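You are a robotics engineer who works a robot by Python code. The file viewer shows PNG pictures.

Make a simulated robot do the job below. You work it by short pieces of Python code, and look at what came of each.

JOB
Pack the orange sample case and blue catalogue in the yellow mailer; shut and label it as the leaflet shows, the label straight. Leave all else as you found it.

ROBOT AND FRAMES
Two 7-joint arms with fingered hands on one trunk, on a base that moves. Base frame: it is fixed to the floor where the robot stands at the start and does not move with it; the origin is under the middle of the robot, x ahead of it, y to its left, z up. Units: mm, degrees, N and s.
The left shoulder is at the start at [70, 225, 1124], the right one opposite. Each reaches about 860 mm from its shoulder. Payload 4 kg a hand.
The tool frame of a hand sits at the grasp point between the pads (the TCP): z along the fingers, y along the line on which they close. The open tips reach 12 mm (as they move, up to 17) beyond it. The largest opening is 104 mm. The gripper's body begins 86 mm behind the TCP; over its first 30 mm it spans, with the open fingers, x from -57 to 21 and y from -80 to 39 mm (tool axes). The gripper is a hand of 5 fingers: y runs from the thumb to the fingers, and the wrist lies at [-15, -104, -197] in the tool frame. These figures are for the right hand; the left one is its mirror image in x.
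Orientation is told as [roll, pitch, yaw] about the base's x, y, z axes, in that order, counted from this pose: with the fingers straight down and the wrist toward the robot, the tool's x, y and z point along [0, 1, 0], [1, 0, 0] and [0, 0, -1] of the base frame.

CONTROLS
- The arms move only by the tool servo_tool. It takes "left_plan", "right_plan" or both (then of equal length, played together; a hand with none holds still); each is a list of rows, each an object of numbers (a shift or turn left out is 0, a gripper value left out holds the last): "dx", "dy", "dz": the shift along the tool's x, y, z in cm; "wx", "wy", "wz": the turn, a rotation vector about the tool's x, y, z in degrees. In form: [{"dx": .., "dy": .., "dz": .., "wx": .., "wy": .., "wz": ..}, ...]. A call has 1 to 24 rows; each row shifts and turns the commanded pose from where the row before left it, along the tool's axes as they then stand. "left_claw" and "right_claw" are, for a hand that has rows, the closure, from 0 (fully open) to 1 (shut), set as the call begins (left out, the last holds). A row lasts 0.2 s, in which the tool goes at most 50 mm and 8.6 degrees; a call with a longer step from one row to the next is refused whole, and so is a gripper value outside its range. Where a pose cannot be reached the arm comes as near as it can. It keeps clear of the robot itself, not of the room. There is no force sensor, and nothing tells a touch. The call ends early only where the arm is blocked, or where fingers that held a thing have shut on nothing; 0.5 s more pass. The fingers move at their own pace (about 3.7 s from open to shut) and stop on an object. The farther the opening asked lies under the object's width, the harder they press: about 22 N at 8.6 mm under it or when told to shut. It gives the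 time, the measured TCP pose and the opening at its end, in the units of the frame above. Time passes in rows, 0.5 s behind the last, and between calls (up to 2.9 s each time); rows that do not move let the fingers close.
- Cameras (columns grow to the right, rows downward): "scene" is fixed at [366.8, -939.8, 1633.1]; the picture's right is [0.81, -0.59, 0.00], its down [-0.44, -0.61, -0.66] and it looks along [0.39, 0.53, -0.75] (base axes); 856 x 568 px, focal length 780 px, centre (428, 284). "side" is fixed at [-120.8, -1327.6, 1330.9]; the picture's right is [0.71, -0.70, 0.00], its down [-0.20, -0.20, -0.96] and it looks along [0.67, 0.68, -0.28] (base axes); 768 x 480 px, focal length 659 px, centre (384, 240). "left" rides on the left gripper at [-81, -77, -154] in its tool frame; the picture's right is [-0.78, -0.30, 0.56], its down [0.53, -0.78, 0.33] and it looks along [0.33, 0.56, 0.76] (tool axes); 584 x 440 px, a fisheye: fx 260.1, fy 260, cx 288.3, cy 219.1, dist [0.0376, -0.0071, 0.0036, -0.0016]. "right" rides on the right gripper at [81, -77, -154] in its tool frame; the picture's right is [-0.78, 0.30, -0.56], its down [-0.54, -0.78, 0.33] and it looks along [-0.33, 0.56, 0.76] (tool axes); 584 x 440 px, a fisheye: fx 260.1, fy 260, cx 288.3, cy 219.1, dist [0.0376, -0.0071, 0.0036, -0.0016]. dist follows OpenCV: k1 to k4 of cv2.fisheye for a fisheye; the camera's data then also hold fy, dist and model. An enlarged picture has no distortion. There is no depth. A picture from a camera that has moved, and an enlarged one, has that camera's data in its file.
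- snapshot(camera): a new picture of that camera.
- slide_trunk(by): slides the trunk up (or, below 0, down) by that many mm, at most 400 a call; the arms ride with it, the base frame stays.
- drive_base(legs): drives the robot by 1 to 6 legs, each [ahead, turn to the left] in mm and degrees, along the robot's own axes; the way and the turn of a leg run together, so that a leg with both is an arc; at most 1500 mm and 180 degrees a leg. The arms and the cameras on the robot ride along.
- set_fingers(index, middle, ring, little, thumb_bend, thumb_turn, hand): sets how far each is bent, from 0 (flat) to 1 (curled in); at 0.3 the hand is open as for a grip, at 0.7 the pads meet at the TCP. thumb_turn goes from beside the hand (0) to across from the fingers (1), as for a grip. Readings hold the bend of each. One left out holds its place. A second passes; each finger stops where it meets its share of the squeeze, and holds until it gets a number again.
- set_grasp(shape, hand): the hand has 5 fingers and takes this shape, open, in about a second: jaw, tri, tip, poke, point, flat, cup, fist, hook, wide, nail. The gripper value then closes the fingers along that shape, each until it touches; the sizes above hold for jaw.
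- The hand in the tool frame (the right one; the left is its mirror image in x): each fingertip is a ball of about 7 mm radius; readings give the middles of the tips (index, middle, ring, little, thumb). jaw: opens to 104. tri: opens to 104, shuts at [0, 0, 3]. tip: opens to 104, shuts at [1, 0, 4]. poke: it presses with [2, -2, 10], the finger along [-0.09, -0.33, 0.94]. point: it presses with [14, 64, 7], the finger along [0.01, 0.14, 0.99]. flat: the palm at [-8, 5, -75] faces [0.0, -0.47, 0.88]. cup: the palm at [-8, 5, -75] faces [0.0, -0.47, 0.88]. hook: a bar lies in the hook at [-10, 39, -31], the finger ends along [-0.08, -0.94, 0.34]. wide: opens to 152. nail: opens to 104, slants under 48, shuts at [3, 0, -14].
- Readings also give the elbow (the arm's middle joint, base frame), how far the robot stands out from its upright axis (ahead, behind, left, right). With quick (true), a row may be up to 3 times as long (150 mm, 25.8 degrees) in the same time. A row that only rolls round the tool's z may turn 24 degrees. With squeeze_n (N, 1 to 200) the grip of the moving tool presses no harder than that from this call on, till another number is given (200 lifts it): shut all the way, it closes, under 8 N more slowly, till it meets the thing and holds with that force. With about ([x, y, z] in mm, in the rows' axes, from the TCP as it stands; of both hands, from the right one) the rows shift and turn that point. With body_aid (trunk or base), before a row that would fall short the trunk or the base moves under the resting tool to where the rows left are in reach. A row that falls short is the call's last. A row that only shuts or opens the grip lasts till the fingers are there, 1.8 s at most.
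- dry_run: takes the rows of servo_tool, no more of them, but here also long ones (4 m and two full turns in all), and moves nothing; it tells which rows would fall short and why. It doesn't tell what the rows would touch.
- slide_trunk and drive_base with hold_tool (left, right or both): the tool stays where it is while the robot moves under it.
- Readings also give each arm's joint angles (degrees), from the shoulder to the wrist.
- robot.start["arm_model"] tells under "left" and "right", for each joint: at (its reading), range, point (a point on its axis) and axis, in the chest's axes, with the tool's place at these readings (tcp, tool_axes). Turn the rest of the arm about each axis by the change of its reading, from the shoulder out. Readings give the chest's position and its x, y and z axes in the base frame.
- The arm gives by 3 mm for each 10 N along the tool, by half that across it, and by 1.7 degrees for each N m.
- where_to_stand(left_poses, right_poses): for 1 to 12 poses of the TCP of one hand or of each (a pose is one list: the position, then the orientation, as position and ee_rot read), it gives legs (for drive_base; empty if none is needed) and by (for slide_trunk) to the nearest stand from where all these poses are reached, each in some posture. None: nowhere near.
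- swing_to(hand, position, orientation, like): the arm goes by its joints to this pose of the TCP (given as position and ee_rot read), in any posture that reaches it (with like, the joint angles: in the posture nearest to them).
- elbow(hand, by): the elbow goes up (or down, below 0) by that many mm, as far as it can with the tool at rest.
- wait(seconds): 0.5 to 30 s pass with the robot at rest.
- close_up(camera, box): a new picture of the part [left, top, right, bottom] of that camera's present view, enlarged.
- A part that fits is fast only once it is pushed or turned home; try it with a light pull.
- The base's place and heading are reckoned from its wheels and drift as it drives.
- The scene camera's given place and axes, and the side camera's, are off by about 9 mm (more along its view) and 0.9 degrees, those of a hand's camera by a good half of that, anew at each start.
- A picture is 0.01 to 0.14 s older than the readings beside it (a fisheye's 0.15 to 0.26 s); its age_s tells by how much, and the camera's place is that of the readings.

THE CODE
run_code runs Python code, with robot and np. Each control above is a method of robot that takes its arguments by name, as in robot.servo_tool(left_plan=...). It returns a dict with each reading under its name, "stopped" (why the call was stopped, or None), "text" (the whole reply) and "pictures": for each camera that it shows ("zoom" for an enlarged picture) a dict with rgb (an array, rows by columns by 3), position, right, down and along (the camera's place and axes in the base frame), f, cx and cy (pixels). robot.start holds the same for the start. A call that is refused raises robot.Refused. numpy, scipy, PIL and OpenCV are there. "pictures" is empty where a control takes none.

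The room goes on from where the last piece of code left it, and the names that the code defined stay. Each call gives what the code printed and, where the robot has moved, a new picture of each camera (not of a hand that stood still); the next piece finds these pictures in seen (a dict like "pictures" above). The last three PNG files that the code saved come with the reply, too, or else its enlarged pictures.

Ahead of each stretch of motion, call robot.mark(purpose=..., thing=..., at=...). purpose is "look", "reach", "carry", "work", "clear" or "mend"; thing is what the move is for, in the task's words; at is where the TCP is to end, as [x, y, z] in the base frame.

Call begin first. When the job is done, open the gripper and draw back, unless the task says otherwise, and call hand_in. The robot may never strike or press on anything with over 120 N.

Request:
begin()

```text
The code runs in /workdir/runs/start0.
t: 0.0
left_position: [600.1, -98.5, 1072.3]
left_ee_rot: [-0.1, 0.0, 0.0]
left_opening: 103.4
left_shape: jaw
left_bend: [0.3, 0.3, 0.3, 0.3, 0.3, 0.97]
left_fingertips: [[-5.4, 58.3, 2.7], [10.3, 58.5, 3.7], [28.4, 59.9, -0.7], [43.3, 56.7, -18.9], [0.2, -59.2, 2.3]]
left_joint angles: [106.2, -0.5, -86.1, 70.7, -111.0, 86.9, -109.0]
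left_elbow: [384.4, 204.6, 1218.3]
right_position: [383.6, -474.9, 1015.3]
right_ee_rot: [0.1, 0.0, 0.0]
right_opening: 103.6
right_shape: jaw
right_bend: [0.3, 0.3, 0.3, 0.3, 0.3, 0.97]
right_fingertips: [[6.0, 58.2, 3.0], [-12.0, 59.3, 3.7], [-27.5, 58.5, 0.1], [-43.4, 56.8, -19.0], [1.0, -59.9, 1.7]]
right_joint angles: [39.7, 123.3, -42.7, 121.3, 106.8, -42.3, 9.8]
right_elbow: [-27.4, -507.6, 1267.2]
trunk travel left (down, up): [-619.0, 321.0]
robot x, y, heading: [-1.3, -1.4, 0.2]
stands out: [676.0, 270.0, 308.0, 579.0]
chest position: [-0.4, -0.8, 1123.5]
chest axes: [[1.0, 0.0, -0.0001], [0.0, 1.0, 0.0002], [0.0001, -0.0002, 1.0]]
at 0 s; pictures: scene, right, left, side
```

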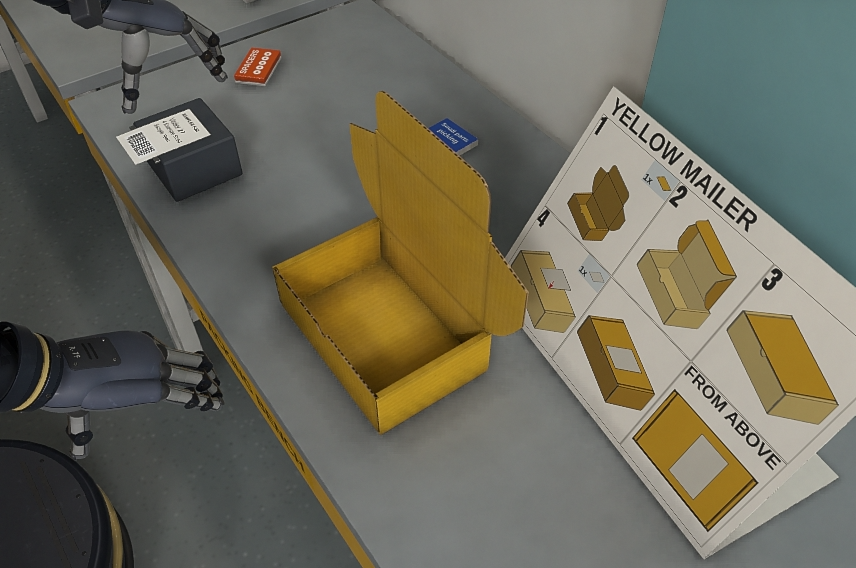

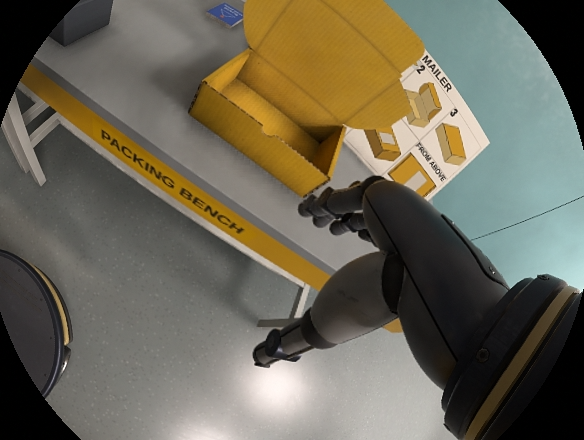

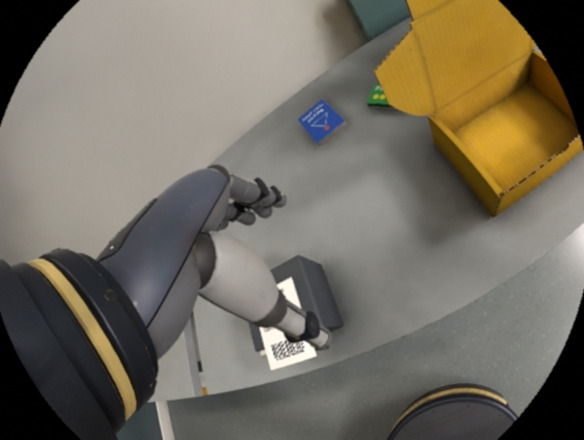

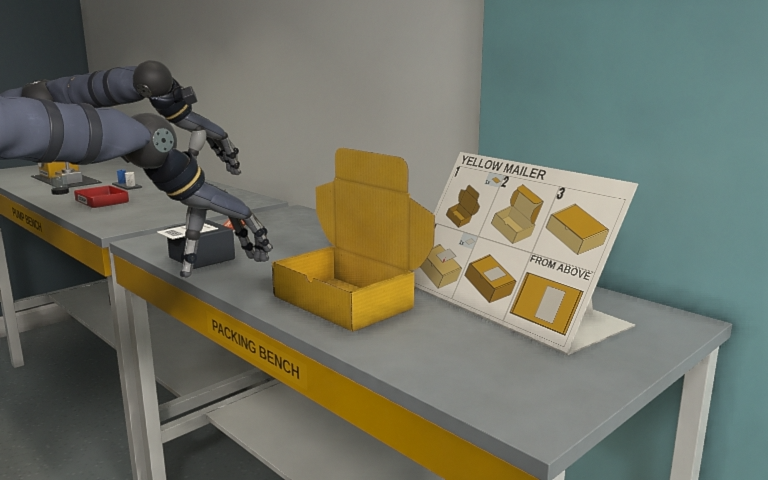

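```python
from PIL import Image
import json
def save(p,name):
    Image.fromarray(p['rgb']).save(name)
print({k:(v if k not in('pictures','text') else None) for k,v in robot.start.items()})
for k,p in robot.start['pictures'].items():
    print(k,{a:b for a,b in p.items() if a!='rgb'})
r=robot.close_up(camera='scene',box=[500,80,760,340]); save(r['pictures']['zoom'],'a.png')
print({a:b for a,b in r['pictures']['zoom'].items() if a!='rgb'}, r['pictures']['zoom']['rgb'].shape)
r=robot.close_up(camera='scene',box=[620,200,856,440]); save(r['pictures']['zoom'],'b.png')
r=robot.close_up(camera='scene',box=[560,300,800,550]); save(r['pictures']['zoom'],'c.png')
```

```text
{'stopped': None, 'text': None, 't': 0.0, 'left_position': [600.1, -98.5, 1072.3], 'left_ee_rot': [-0.1, 0.0, 0.0], 'left_opening': 103.4, 'left_shape': 'jaw', 'left_bend': [0.3, 0.3, 0.3, 0.3, 0.3, 0.97], 'left_fingertips': [[-5.4, 58.3, 2.7], [10.3, 58.5, 3.7], [28.4, 59.9, -0.7], [43.3, 56.7, -18.9], [0.2, -59.2, 2.3]], 'left_joint angles': [106.2, -0.5, -86.1, 70.7, -111.0, 86.9, -109.0], 'left_elbow': [384.4, 204.6, 1218.3], 'right_position': [383.6, -474.9, 1015.3], 'right_ee_rot': [0.1, 0.0, 0.0], 'right_opening': 103.6, 'right_shape': 'jaw', 'right_bend': [0.3, 0.3, 0.3, 0.3, 0.3, 0.97], 'right_fingertips': [[6.0, 58.2, 3.0], [-12.0, 59.3, 3.7], [-27.5, 58.5, 0.1], [-43.4, 56.8, -19.0], [1.0, -59.9, 1.7]], 'right_joint angles': [39.7, 123.3, -42.7, 121.3, 106.8, -42.3, 9.8], 'right_elbow': [-27.4, -507.6, 1267.2], 'trunk travel left (down, up)': [-619.0, 321.0], 'robot x, y, heading': [-1.3, -1.4, 0.2], 'stands out': [676.0, 270.0, 308.0, 579.0], 'chest position': [-0.4, -0.8, 1123.5], 'chest axes': [[1.0, 0.0, -0.0001], [0.0, 1.0, 0.0002], [0.0001, -0.0002, 1.0]], 'pictures': None, 'arm_model': {'left':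 {'at': [106.21, -0.46, -86.06, 70.68, -110.95, 86.92, -108.99], 'range': [[-66.0, 170.0], [-23.0, 147.0], [-147.0, 147.0], [2.0, 144.0], [-164.0, 164.0], [-115.0, 115.0], [-172.0, 172.0]], 'point': [[69.8, 155.3, 0.0], [69.8, 225.3, 0.0], [164.9, 224.5, 27.7], [386.1, 202.7, 93.5], [433.4, 115.5, 113.5], [495.0, -83.5, 145.7], [528.1, -83.5, 101.8]], 'axis': [[0.0, -1.0, 0.0002], [-0.2794, 0.0002, 0.9602], [-0.9602, 0.008, -0.2793], [0.2782, -0.0689, -0.9581], [-0.2922, 0.9441, -0.1528], [0.755, 0.3258, 0.569], [-0.6018, -0.0002, 0.7986]], 'slides': [False, False, False, False, False, False, False], 'tcp': [599.5, -98.5, -51.5], 'tool_axes': [[-0.0005, 1.0, -0.0001], [1.0, 0.0005, 0.0], [0.0, -0.0001, -1.0]]}, 'right': {'at': [39.7, 123.33, -42.68, 121.31, 106.76, -42.35, 9.83], 'range': [[-66.0, 170.0], [-23.0, 147.0], [-147.0, 147.0], [2.0, 144.0], [-164.0, 164.0], [-115.0, 115.0], [-172.0, 172.0]], 'point': [[69.8, -154.7, 0.1], [69.8, -224.7, 0.1], [35.1, -307.5, 42.0], [-27.5, -507.9, 140.4], [72.9, -514.5, 129.0], [278.3, -490.1, 88.8], [311.4, -490.0, 44.9]], 'axis': [[0.0, -1.0, 0.0002], [-0.7693, -0.0001, -0.6389], [-0.3511, -0.8354, 0.4229], [0.1292, 0.4042, 0.9055], [0.9748, 0.1159, -0.1908], [0.137, -0.9853, 0.1018], [0.6018, 0.0012, -0.7987]], 'slides': [False, False, False, False, False, False, False], 'tcp': [382.8, -474.9, -108.4], 'tool_axes': [[-0.0007, 1.0, 0.0009], [1.0, 0.0007, 0.0], [0.0, 0.0009, -1.0]]}}}
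scene {'position': array([ 366.8, -939.8, 1633.1]), 'right': array([ 0.806, -0.592,  0.   ]), 'down': array([-0.4446, -0.6053, -0.6603]), 'along': array([ 0.3908,  0.5321, -0.751 ]), 'f': 780.3, 'cx': 428.0, 'cy': 284.0, 'age_s': 0.109}
right {'position': array([ 305.9, -394.4, 1168.6]), 'right': array([ 0.2965, -0.7769,  0.5553]), 'down': array([-0.7766, -0.5345, -0.3333]), 'along': array([ 0.5558, -0.3326, -0.7619]), 'f': 260.1, 'cx': 288.3, 'cy': 219.1, 'fy': 260.0, 'dist': array([ 0.0376, -0.0071,  0.0036, -0.0016]), 'model': 'fisheye', 'age_s': 0.203}
left {'position': array([ 522.6, -181.1, 1226. ]), 'right': array([-0.2965, -0.7765, -0.556 ]), 'down': array([-0.7774,  0.5344, -0.3318]), 'along': array([ 0.5548,  0.3338, -0.7621]), 'f': 260.1, 'cx': 288.3, 'cy': 219.1, 'fy': 260.0, 'dist': array([ 0.0376, -0.0071,  0.0036, -0.0016]), 'model': 'fisheye', 'age_s': 0.188}
side {'position': array([ -120.8, -1327.6,  1330.9]), 'right': array([ 0.7116, -0.7026,  0.    ]), 'down': array([-0.1962, -0.1987, -0.9602]), 'along': array([ 0.6746,  0.6833, -0.2792]), 'f': 659.4, 'cx': 384.0, 'cy': 240.0, 'age_s': 0.054}
{'position': array([ 366.8, -939.8, 1633.1]), 'right': array([ 0.806, -0.592,  0.   ]), 'down': array([-0.4446, -0.6053, -0.6603]), 'along': array([ 0.3908,  0.5321, -0.751 ]), 'f': 1704.6, 'cx': -13.3, 'cy': 445.7, 'age_s': 0.109} (568, 856, 3)
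at 0 s; pictures: a.png, b.png, c.png
```

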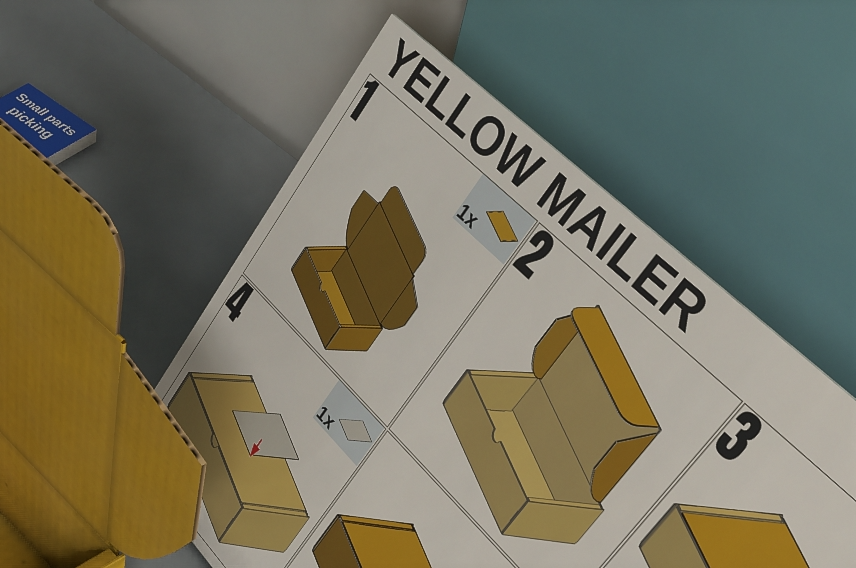

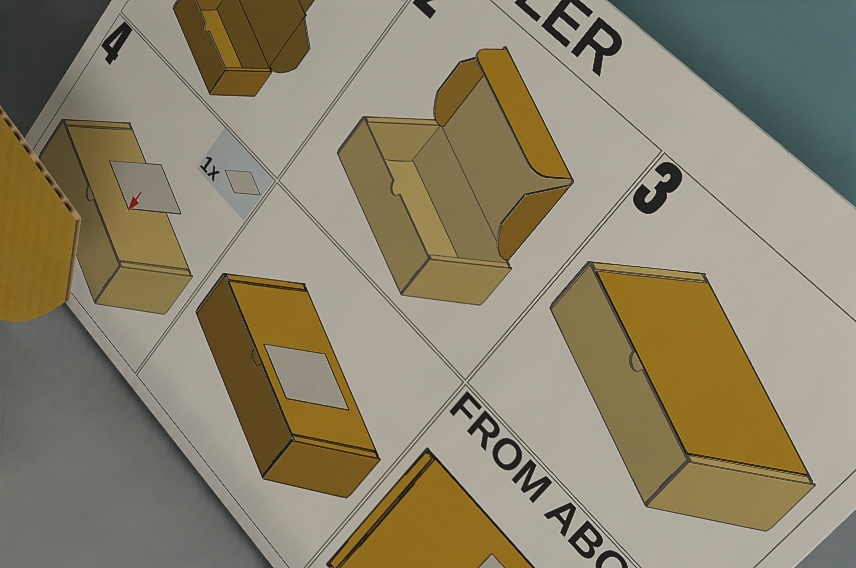

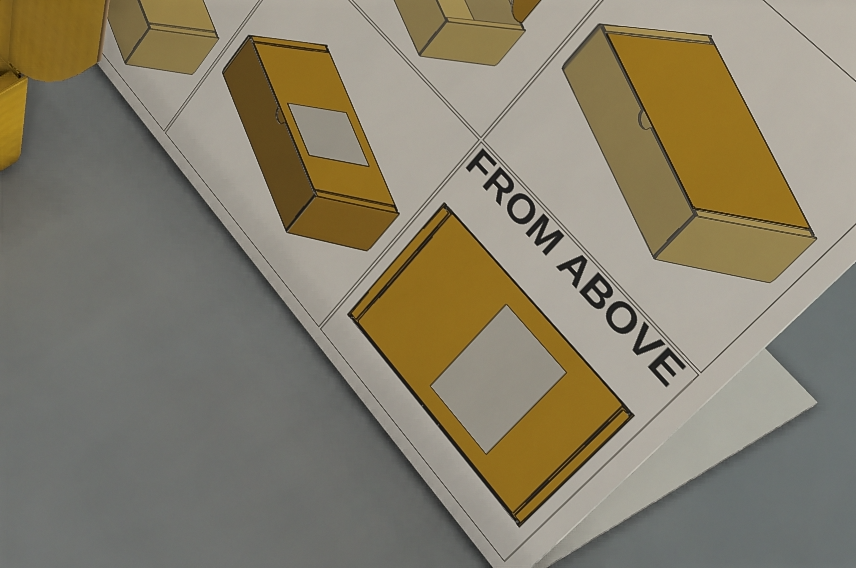

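```python
Z={}
def zoom(cam,box,name):
    r=robot.close_up(camera=cam,box=box); p=r['pictures']['zoom']; save(p,name+'.png'); Z[name]=p; return p
zoom('scene',[90,30,330,210],'a')
zoom('scene',[250,80,560,440],'b')
zoom('side',[140,130,450,340],'c')
```

```text
at 0 s; pictures: a.png, b.png, c.png
```

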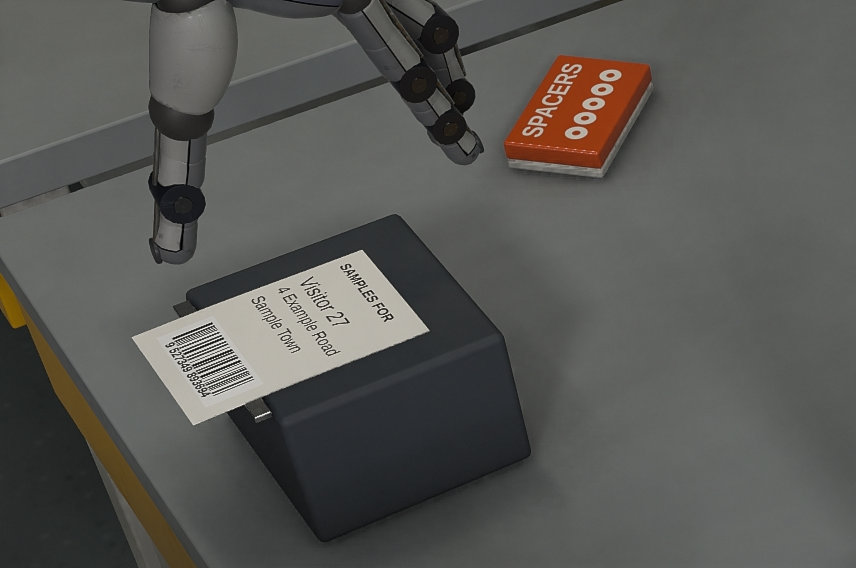

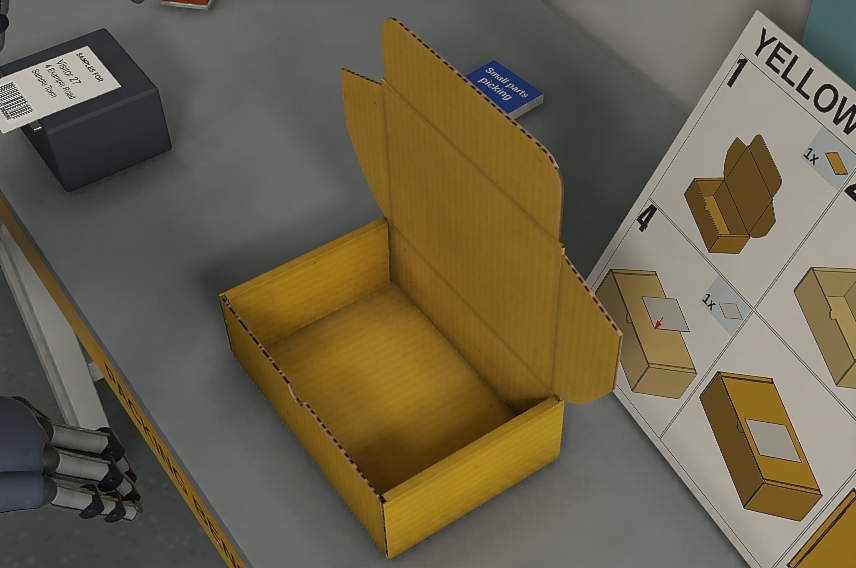

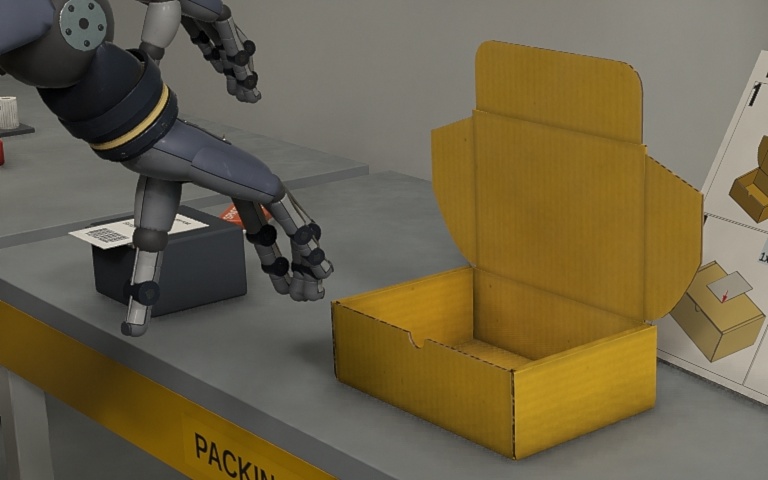

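```python
zoom('left',[280,60,430,170],'d')
zoom('right',[170,0,290,60],'e')
zoom('side',[410,140,650,360],'f')
```

```text
at 0 s; pictures: d.png, e.png, f.png
```

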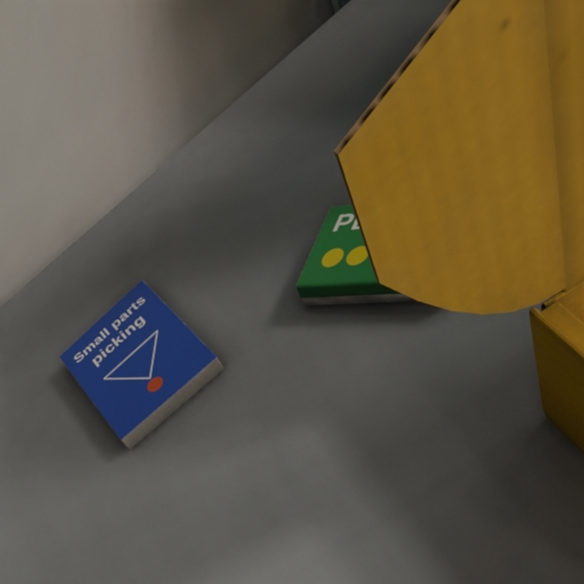

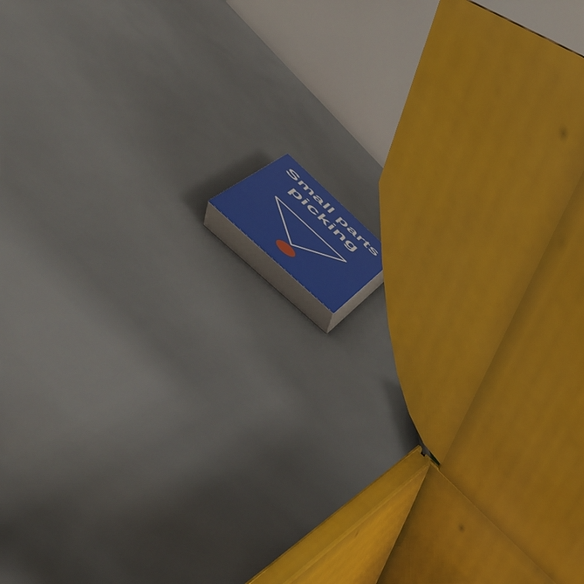

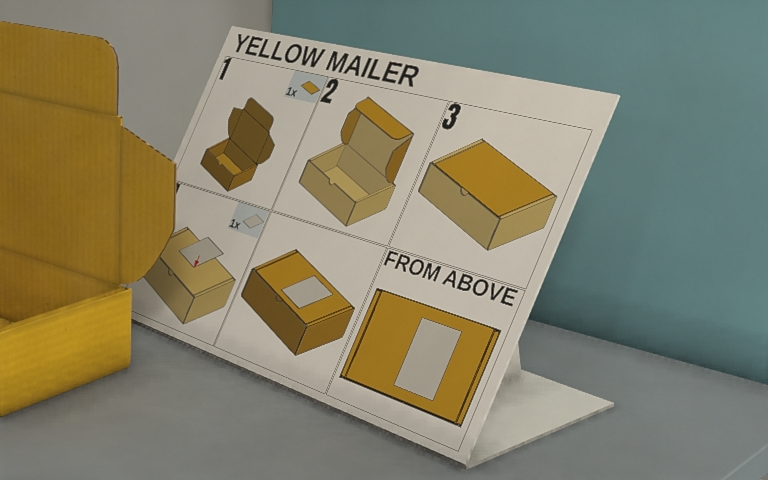

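```python
import cv2
from scipy.spatial.transform import Rotation as Rot
from scipy.optimize import least_squares
np.set_printoptions(precision=1,suppress=True)
S0=robot.start['pictures']
def camR(p): return np.array([p['right'],p['down'],p['along']]).T
def cray(p,u,v):
    if p.get('model')=='fisheye':
        K=np.array([[p['f'],0,p['cx']],[0,p['fy'],p['cy']],[0,0,1]])
        x=cv2.fisheye.undistortPoints(np.array([[[u,v]]],float),K,np.array(p['dist'],float))[0,0]
        d=np.array([x[0],x[1],1.])
    else: d=np.array([(u-p['cx'])/p['f'],(v-p['cy'])/p['f'],1.])
    return d/np.linalg.norm(d)
def ray(p,u,v): return np.array(p['position'],float), camR(p)@cray(p,u,v)
def proj(p,P):
    q=(np.atleast_2d(P)-p['position'])@camR(p)
    if p.get('model')=='fisheye':
        r=np.hypot(q[:,0],q[:,1]); th=np.arctan2(r,q[:,2]); k=p['dist']
        td=th*(1+k[0]*th**2+k[1]*th**4+k[2]*th**6+k[3]*th**8)
        o=np.c_[p['cx']+p['f']*td*q[:,0]/r,p['cy']+p['fy']*td*q[:,1]/r]
    else: o=np.c_[p['cx']+p['f']*q[:,0]/q[:,2],p['cy']+p['f']*q[:,1]/q[:,2]]
    return o if np.ndim(P)>1 else o[0]
def tri(*rs):
    A=np.zeros((3,3));b=np.zeros(3)
    for o,d in rs:
        M=np.eye(3)-np.outer(d,d);A+=M;b+=M@o
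    P=np.linalg.solve(A,b)
    return P,[round(float(np.linalg.norm(np.cross(P-o,d))),1) for o,d in rs]
def onz(r,z): o,d=r; return o+d*(z-o[2])/d[2]
for k in 'abcdef': print(k,{a:b for a,b in Z[k].items() if a!='rgb'})
zoom('scene',[260,200,420,320],'g')
zoom('scene',[350,300,540,440],'h')
zoom('scene',[330,80,550,260],'i')
```

```text
a {'position': array([ 366.8, -939.8, 1633.1]), 'right': array([ 0.8, -0.6,  0. ]), 'down': array([-0.4, -0.6, -0.7]), 'along': array([ 0.4,  0.5, -0.8]), 'f': 2462.2, 'cx': 1115.9, 'cy': 801.5, 'age_s': 0.109}
b {'position': array([ 366.8, -939.8, 1633.1]), 'right': array([ 0.8, -0.6,  0. ]), 'down': array([-0.4, -0.6, -0.7]), 'along': array([ 0.4,  0.5, -0.8]), 'f': 1231.1, 'cx': 464.3, 'cy': 321.9, 'age_s': 0.109}
c {'position': array([ -120.8, -1327.6,  1330.9]), 'right': array([ 0.7, -0.7,  0. ]), 'down': array([-0.2, -0.2, -1. ]), 'along': array([ 0.7,  0.7, -0.3]), 'f': 1507.2, 'cx': 587.4, 'cy': 251.4, 'age_s': 0.054}
d {'position': array([ 522.6, -181.1, 1226. ]), 'right': array([-0.3, -0.8, -0.6]), 'down': array([-0.8,  0.5, -0.3]), 'along': array([ 0.6,  0.3, -0.8]), 'f': 807.7, 'cx': 29.1, 'cy': 680.4, 'age_s': 0.188}
e {'position': array([ 305.9, -394.4, 1168.6]), 'right': array([ 0.3, -0.8,  0.6]), 'down': array([-0.8, -0.5, -0.3]), 'along': array([ 0.6, -0.3, -0.8]), 'f': 903.7, 'cx': 576.4, 'cy': 1137.7, 'age_s': 0.203}
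f {'position': array([ -120.8, -1327.6,  1330.9]), 'right': array([ 0.7, -0.7,  0. ]), 'down': array([-0.2, -0.2, -1. ]), 'along': array([ 0.7,  0.7, -0.3]), 'f': 1438.7, 'cx': 65.5, 'cy': 218.2, 'age_s': 0.054}
at 0 s; pictures: g.png, h.png, i.png
```

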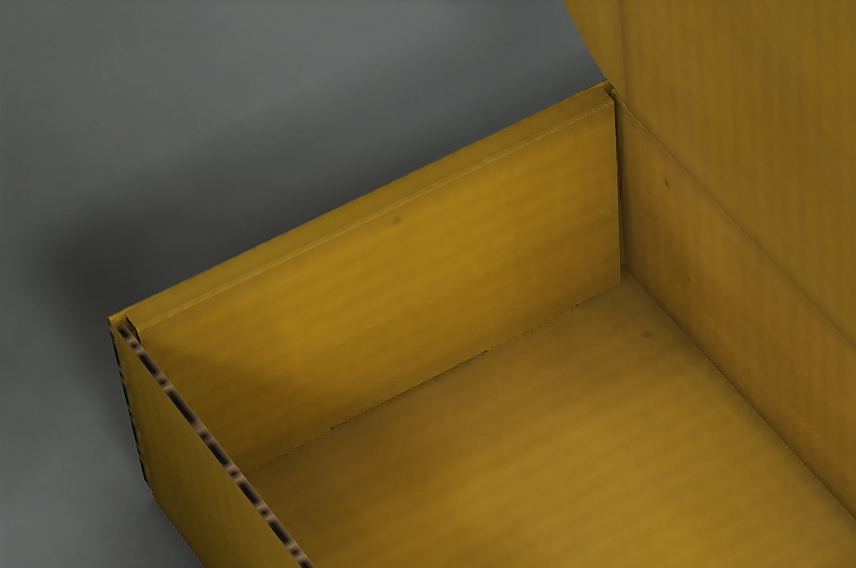

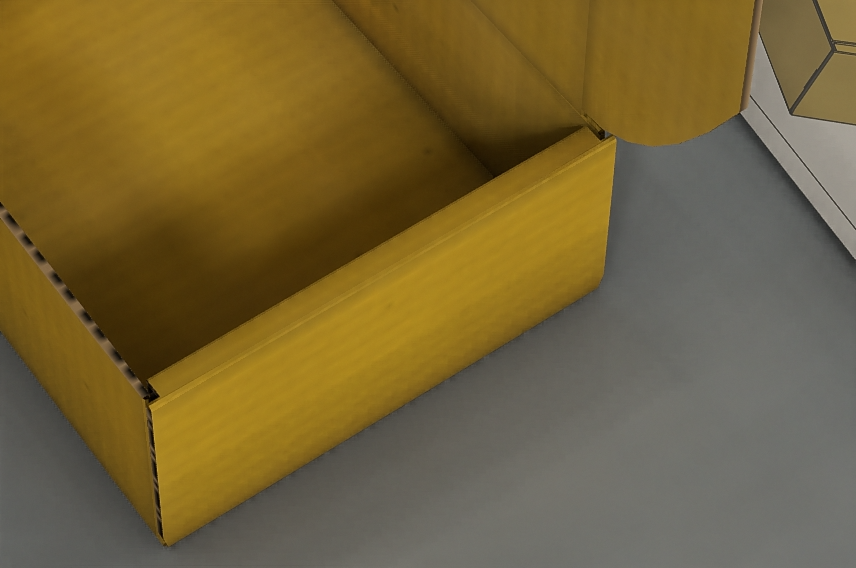

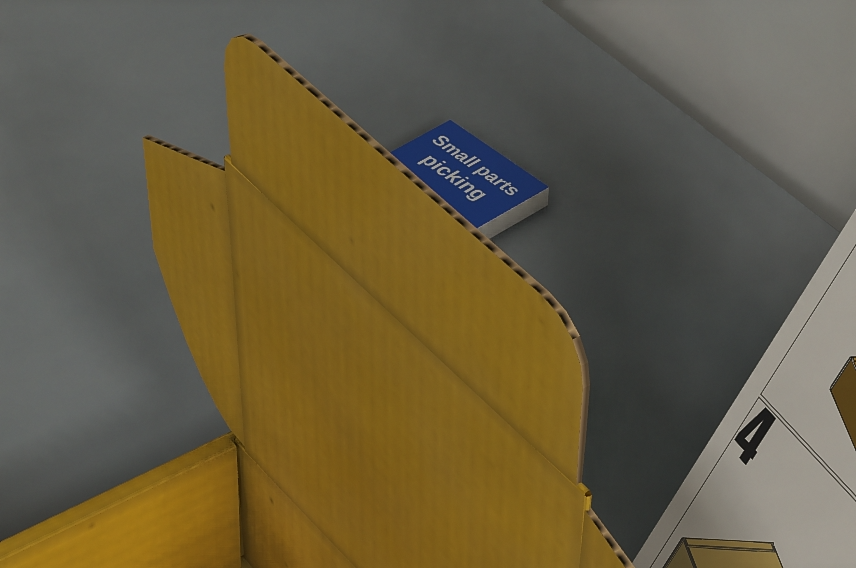

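```python
zoom('side',[260,230,440,340],'j')
zoom('right',[180,30,360,210],'k')
zoom('left',[410,40,584,225],'l')
```

```text
at 0 s; pictures: j.png, k.png, l.png
```

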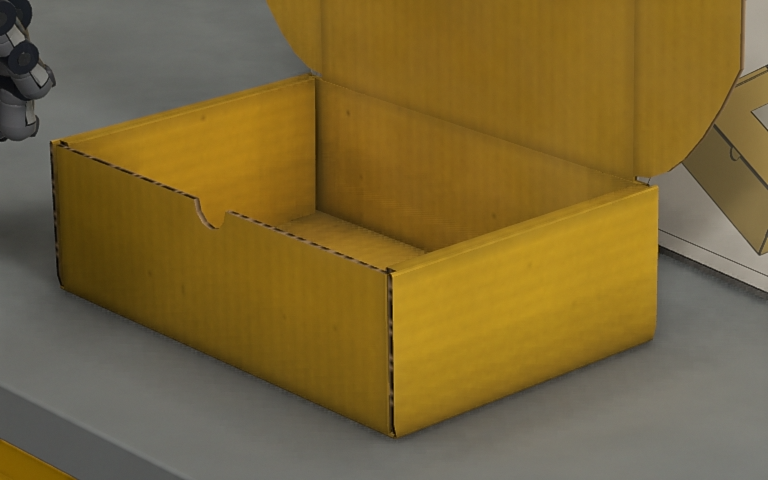

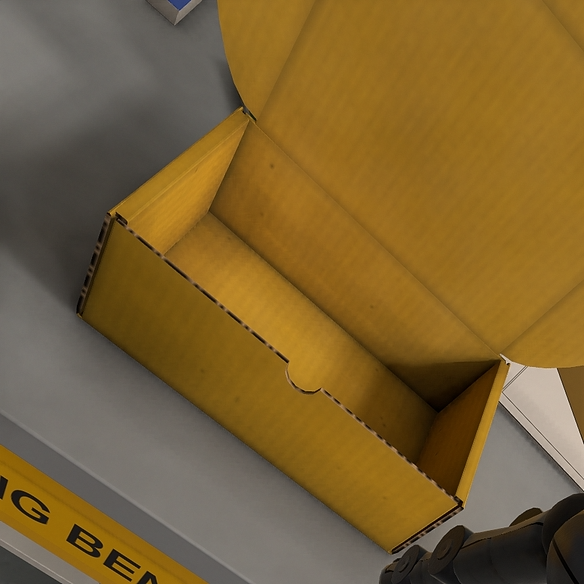

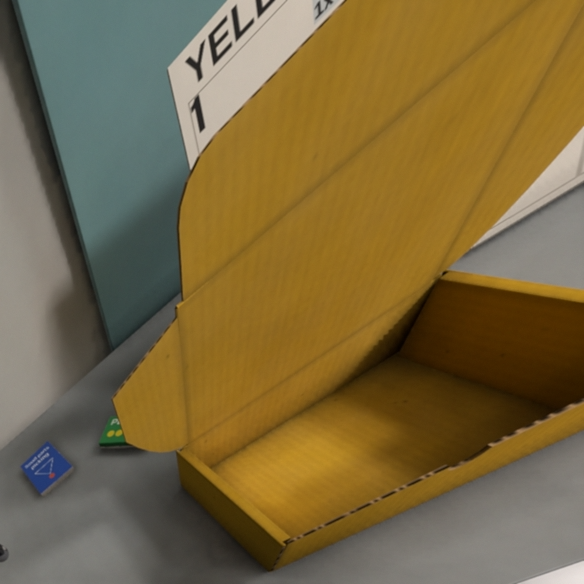

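```python
zoom('side',[290,140,460,250],'m')
zoom('side',[140,190,290,290],'n')
zoom('left',[235,245,355,380],'o')
```

```text
at 0 s; pictures: m.png, n.png, o.png
```

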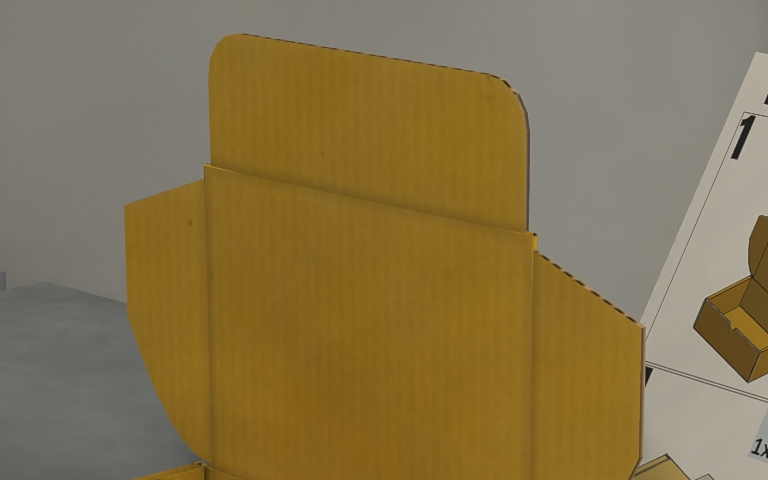

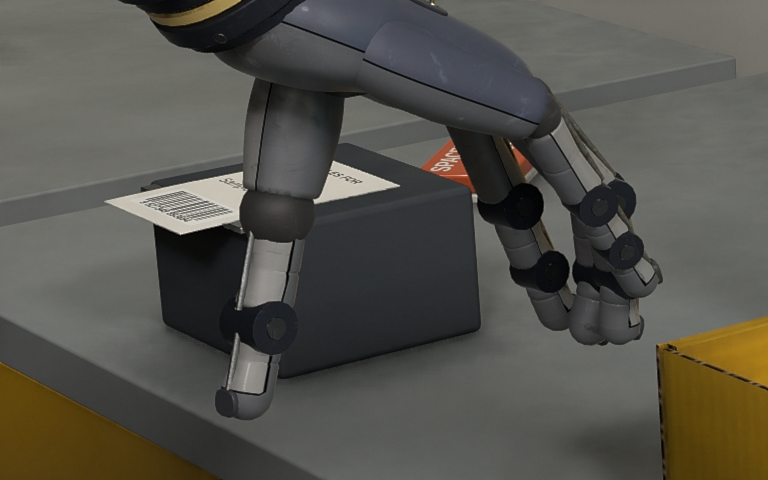

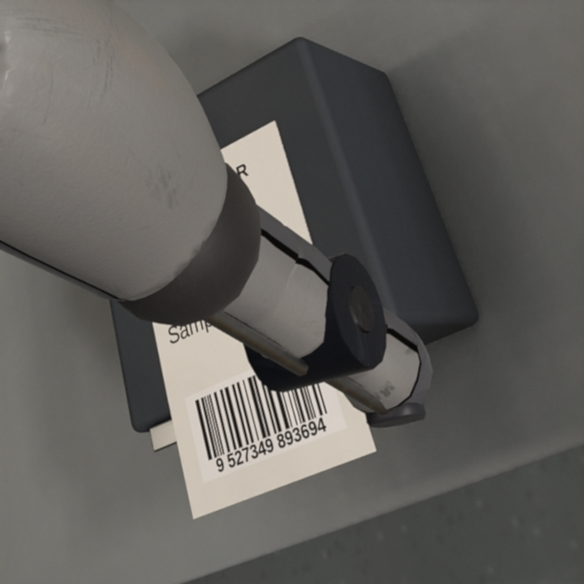

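```python
R0=np.array([[0,1,0],[1,0,0],[0,0,-1.]]).T
def rotm(e): return Rot.from_euler('xyz',e,degrees=True).as_matrix()@R0
def eul(R): return Rot.from_matrix(R@R0.T).as_euler('xyz',degrees=True)
def pose(r,h): return np.array(r[h+'_position'],float),rotm(r[h+'_ee_rot'])
def tips(r,h):
    p,R=pose(r,h); return p+np.array(r[h+'_fingertips'])@R.T
def overlay(p,pts,name,rad=7,lines=()):
    im=np.ascontiguousarray(p['rgb'].copy())
    for P in pts:
        q=proj(p,P); d=(P-p['position'])@p['along']
        if d<=0: continue
        cv2.circle(im,(int(round(q[0]*16)),int(round(q[1]*16))),max(16,int(16*rad*p['f']/d)),(255,0,0),1,cv2.LINE_AA,4)
    for L in lines:
        L=np.array(L,float); pts2=np.vstack([np.linspace(L[i],L[i+1],8) for i in range(len(L)-1)])
        q=proj(p,pts2)
        cv2.polylines(im,[np.round(q*16).astype(np.int32)],False,(0,255,255),1,cv2.LINE_AA,4)
    Image.fromarray(im).save(name+'.png'); return im
st=robot.start
T=np.vstack([tips(st,'left'),tips(st,'right')])
ims=[]
for nm,cam,box in [('t1','scene',[105,50,245,130]),('t2','scene',[50,370,240,470]),('t3','side',[170,130,280,285])]:
    p=zoom(cam,box,nm); overlay(p,T,nm); print(nm,proj(p,T))
```

```text
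t1 [[ 712.5  189.7]
 [ 680.3  158.7]
 [ 643.4   98.6]
 [ 579.1   -5.4]
 [ 156.2  377.7]
 [ 578.8 2055.4]
 [ 637.2 2132.7]
 [ 672.6 2191.5]
 [ 683.8 2200.7]
 [-152.9 2472. ]]
t2 [[  772.8 -1272.2]
 [  749.1 -1295.1]
 [  721.9 -1339.3]
 [  674.5 -1416. ]
 [  362.9 -1133.7]
 [  674.3   102.5]
 [  717.3   159.5]
 [  743.4   202.8]
 [  751.7   209.5]
 [  135.1   409.4]]
t3 [[441.9 134. ]
 [429.9 132.6]
 [417.2 123. ]
 [400.2  95.8]
 [286.2 155. ]
 [483.6 388.8]
 [505.6 397.3]
 [521.7 397.5]
 [535.7 368.7]
 [280.7 441.1]]
at 0 s; pictures: t1.png, t2.png, t3.png
```

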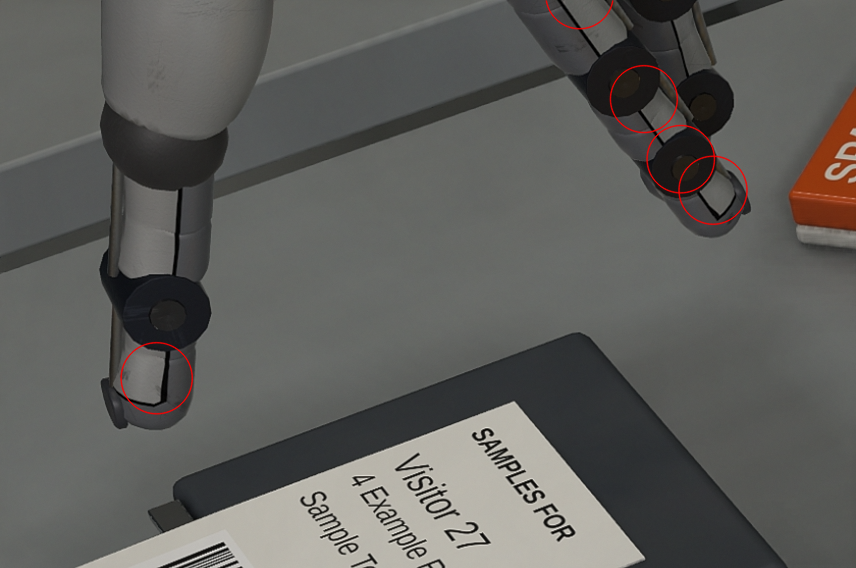

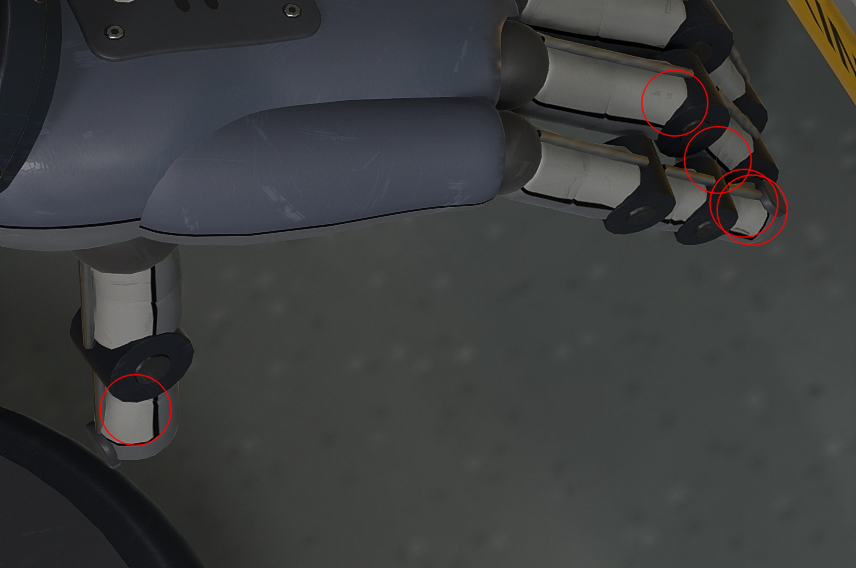

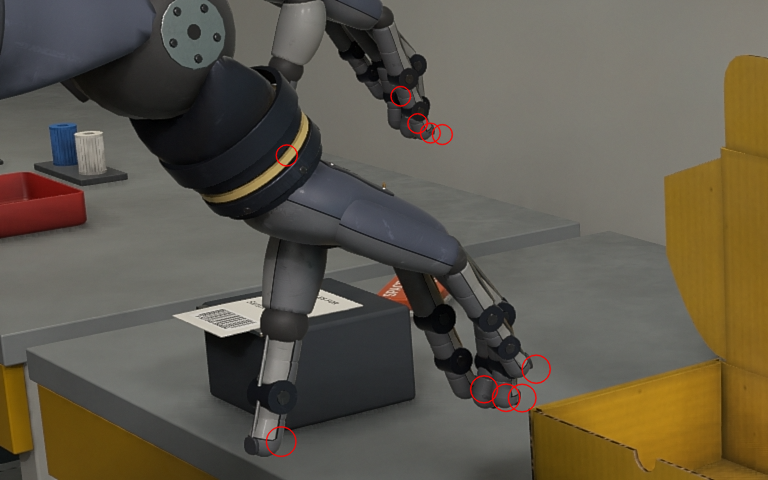

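```python
for nm,cam,box in [('t4','left',[200,170,360,360]),('t5','right',[220,180,400,380])]:
    p=zoom(cam,box,nm); overlay(p,tips(st,cam),nm); print(nm,proj(p,tips(st,cam)))
```

```text
t4 [[276.3 100.8]
 [240.5 129. ]
 [189.1 151.4]
 [115.1 166.4]
 [397.  514.7]]
t5 [[255.9  62.9]
 [294.3  89.7]
 [332.4 111.5]
 [403.6 122.1]
 [143.5 436.8]]
at 0 s; pictures: t4.png, t5.png
```

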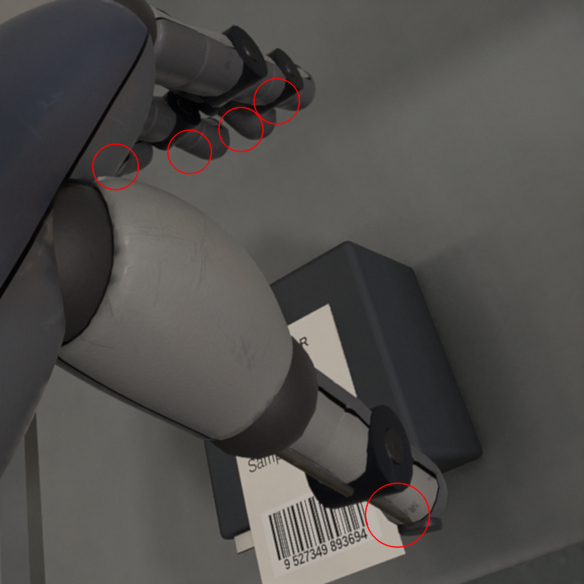

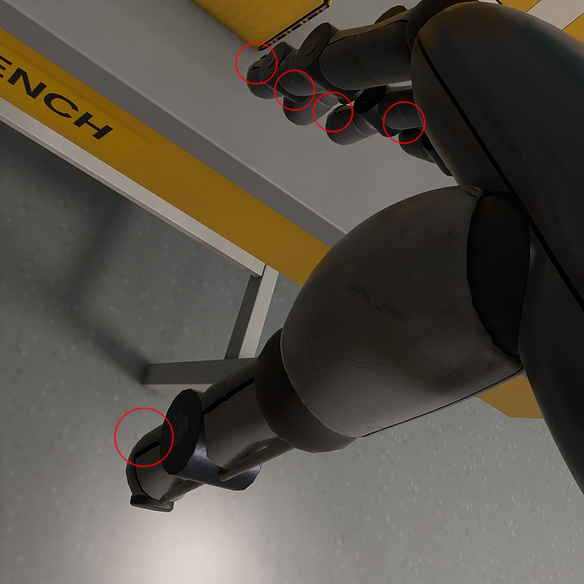

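```python
CAM={'a':'scene','b':'scene','c':'side','d':'left','e':'right','f':'side','g':'scene','h':'scene','i':'scene','j':'side','k':'right','l':'left','m':'side','n':'side','o':'left','t1':'scene','t2':'scene','t3':'side','t4':'left','t5':'right'}
for k in CAM: Z[k]['cam']=CAM[k]
obs={
'FLt':[('g',109,318),('j',52,141),('k',108,212),('l',285,543)],
'FRt':[('h',152,402),('j',392,272),('k',463,507)],
'BRt':[('h',615,138),('j',657,186),('k',509,363),('l',449,271)],
'BLt':[('g',606,81),('j',309,72),('k',241,107),('l',177,452)],
'FRb':[('h',166,546),('j',395,437),('k',393,553)],
'FLb':[('j',61,287),('k',78,314),('l',272,570)],
'BRb':[('h',600,287),('j',654,338)],
'lidTL':[('i',225,156),('m',205,165),('l',176,305)],
'lidTR':[('i',588,488),('m',535,234)],
'flapL':[('i',144,138),('m',125,206),('l',113,400),('d',337,153)],
'labFL':[('a',133,336),('n',105,201),('o',194,518)],
'labFR':[('a',194,424),('n',181,234),('o',376,450)],
'labBR':[('a',429,330),('n',399,185),('o',276,121)],
'catBL':[('i',450,120),('d',60,357),('e',289,154)],
'catBR':[('i',549,187),('d',142,282)],
'catFL':[('d',121,439),('e',208,201)],
'catFR':[('d',219,360),('e',334,313)],
'sp1':[('g',397,220),('j',203,118)],
'sp2':[('g',666,183),('j',347,113),('k',272,166),('e',461,527)],
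'sp3':[('i',213,207),('m',191,223),('d',503,24),('e',563,133)],
'leafTL':[('f',232,27),('b',756,10),('l',168,68)],
}
TL,TR=tips(st,'left'),tips(st,'right')
known=[(TL[0],'t1',710,202),(TL[4],'t1',156,393),(TR[4],'t2',138,424),(TR[3],'t2',745,219),
(TR[4],'t3',263,441),(TR[0],'t3',464,387),(TR[3],'t3',520,366),(TL[0],'t3',425,132),
(TL[0],'t4',293,90),(TL[4],'t4',414,494),(TL[1],'t4',255,119),(TL[2],'t4',207,140),
(TR[0],'t5',267,77),(TR[4],'t5',156,468),(TR[1],'t5',304,105),(TR[2],'t5',344,126)]
cams=['scene','side','left','right']
COR={c:np.zeros(6) for c in cams}
def corr(p,cam=None,c=None):
    cam=cam or p['cam']; c=COR[cam] if c is None else c
    R=camR(p); U,_,V=np.linalg.svd(R); R=U@V
    q=dict(p); q['position']=np.array(p['position'])+R@c[:3]
    R2=R@Rot.from_rotvec(np.radians(c[3:])).as_matrix()
    q['right'],q['down'],q['along']=R2.T; q['cam']=cam
    return q
def bundle():
    names=list(obs)
    X0=np.array([tri(*[ray(corr(Z[k]),u,v) for k,u,v in obs[n]])[0] for n in names])
    def perp(p,u,v,P):
        o,d=ray(p,u,v); e=np.cross(P-o,d); return e
    def res(x):
        C={c:x[6*i:6*i+6] for i,c in enumerate(cams)}; X=x[24:].reshape(-1,3); r=[]
        used={k for n in names for k,_,_ in obs[n]}|{k for _,k,_,_ in known}
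        PP={k:corr(Z[k],c=C[Z[k]['cam']]) for k in used}
        for n,P in zip(names,X):
            for k,u,v in obs[n]: r+=list(perp(PP[k],u,v,P)/0.6)
        for P,k,u,v in known: r+=list(perp(PP[k],u,v,P)/1.0)
        for c in cams:
            s=1 if c in('scene','side') else .55
            r+=list(C[c][:3]/(np.array([5,5,9])*s))+list(C[c][3:]/(.55*s))
        D=dict(zip(names,X))
        for grp in (['FLt','FRt','BRt','BLt'],['FRb','FLb','BRb'],['catBL','catBR','catFL','catFR']):
            zs=np.array([D[g][2] for g in grp]); r+=list((zs-zs.mean())/0.6)
        return np.array(r)
    s=least_squares(res,np.r_[np.concatenate([COR[c] for c in cams]),X0.ravel()])
    for i,c in enumerate(cams): COR[c]=s.x[6*i:6*i+6]; print(c,np.round(COR[c],2).tolist())
    print('rms',np.sqrt(np.mean(s.fun**2)))
    return dict(zip(names,s.x[24:].reshape(-1,3)))
PT=bundle()
def zr(k,u,v): return ray(corr(Z[k]),u,v)
for n in PT: print(n,PT[n],tri(*[zr(*o) for o in obs[n]])[1])
for P,k,u,v in known:
    o,d=zr(k,u,v); print(k,round(np.linalg.norm(np.cross(P-o,d)),1),end='; ')
```

```text
scene [1.7, 1.15, 1.89, 0.15, -0.14, 0.29]
side [-1.98, 0.48, 3.83, -0.08, 0.54, 0.21]
left [-3.07, 3.59, -4.56, -0.0, -0.42, -0.31]
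right [-2.05, -4.42, 2.67, 0.29, -0.28, 0.11]
rms 0.5591432445535562
FLt [ 599.3 -299.7  925. ] [0.6, 0.1, 0.8, 1.4]
FRt [ 594.1 -536.6  925.1] [0.7, 0.2, 0.8]
BRt [ 747.7 -540.3  924.7] [0.9, 0.7, 1.0, 1.9]
BLt [ 752.6 -302.6  924.9] [0.3, 0.9, 0.6, 1.1]
FRb [ 594.3 -536.9  853.7] [0.2, 0.4, 0.5]
FLb [ 599.7 -301.2  853.6] [0.5, 0.6, 1.1]
BRb [ 747.4 -540.9  853.6] [0.1, 0.1]
lidTL [ 751.8 -314.4 1073.9] [0.4, 0.6, 1.0]
lidTR [ 749.1 -526.5 1073.1] [0.1, 0.1]
flapL [ 752.9 -252.9 1044.4] [0.3, 0.3, 0.7, 0.6]
labFL [542.   62.  926.6] [0.3, 0.2, 0.2]
labFR [540.3 -13.6 926. ] [0.2, 0.2, 0.0]
labBR [652.7 -17.1 928. ] [0.1, 0.2, 0.1]
catBL [1005.1 -123.   863.6] [0.1, 0.2, 0.3]
catBR [1011.3 -195.2  863.1] [0.2, 0.2]
catFL [ 902.2 -131.   863.2] [0.5, 0.5]
catFR [ 905.6 -204.5  863.5] [0.7, 0.7]
sp1 [ 679.9 -309.7  920. ] [0.0, 0.0]
sp2 [ 749.7 -334.8  912.2] [0.3, 0.3, 0.3, 0.2]
sp3 [ 751.4 -303.7 1043.8] [0.3, 0.3, 0.4, 0.3]
leafTL [ 981.6 -457.7 1116.1] [0.4, 0.1, 0.3]
t1 0.2; t1 0.5; t2 0.6; t2 1.4; t3 0.5; t3 1.2; t3 0.6; t3 1.6; t4 0.2; t4 1.1; t4 0.8; t4 0.2; t5 0.7; t5 0.6; t5 0.1; t5 0.6;
at 0 s; pictures: none, as the robot has not moved
```

```python
def zoom(cam,box,name):
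    r=robot.close_up(camera=cam,box=[int(b) for b in box]); p=r['pictures']['zoom']; p['cam']=cam; save(p,name+'.png'); Z[name]=p; return p
zoom('scene',[200,25,320,115],'p')
zoom('scene',[400,95,520,185],'q')
zoom('right',[195,0,255,40],'r')
```

```text
at 0 s; pictures: p.png, q.png, r.png
```

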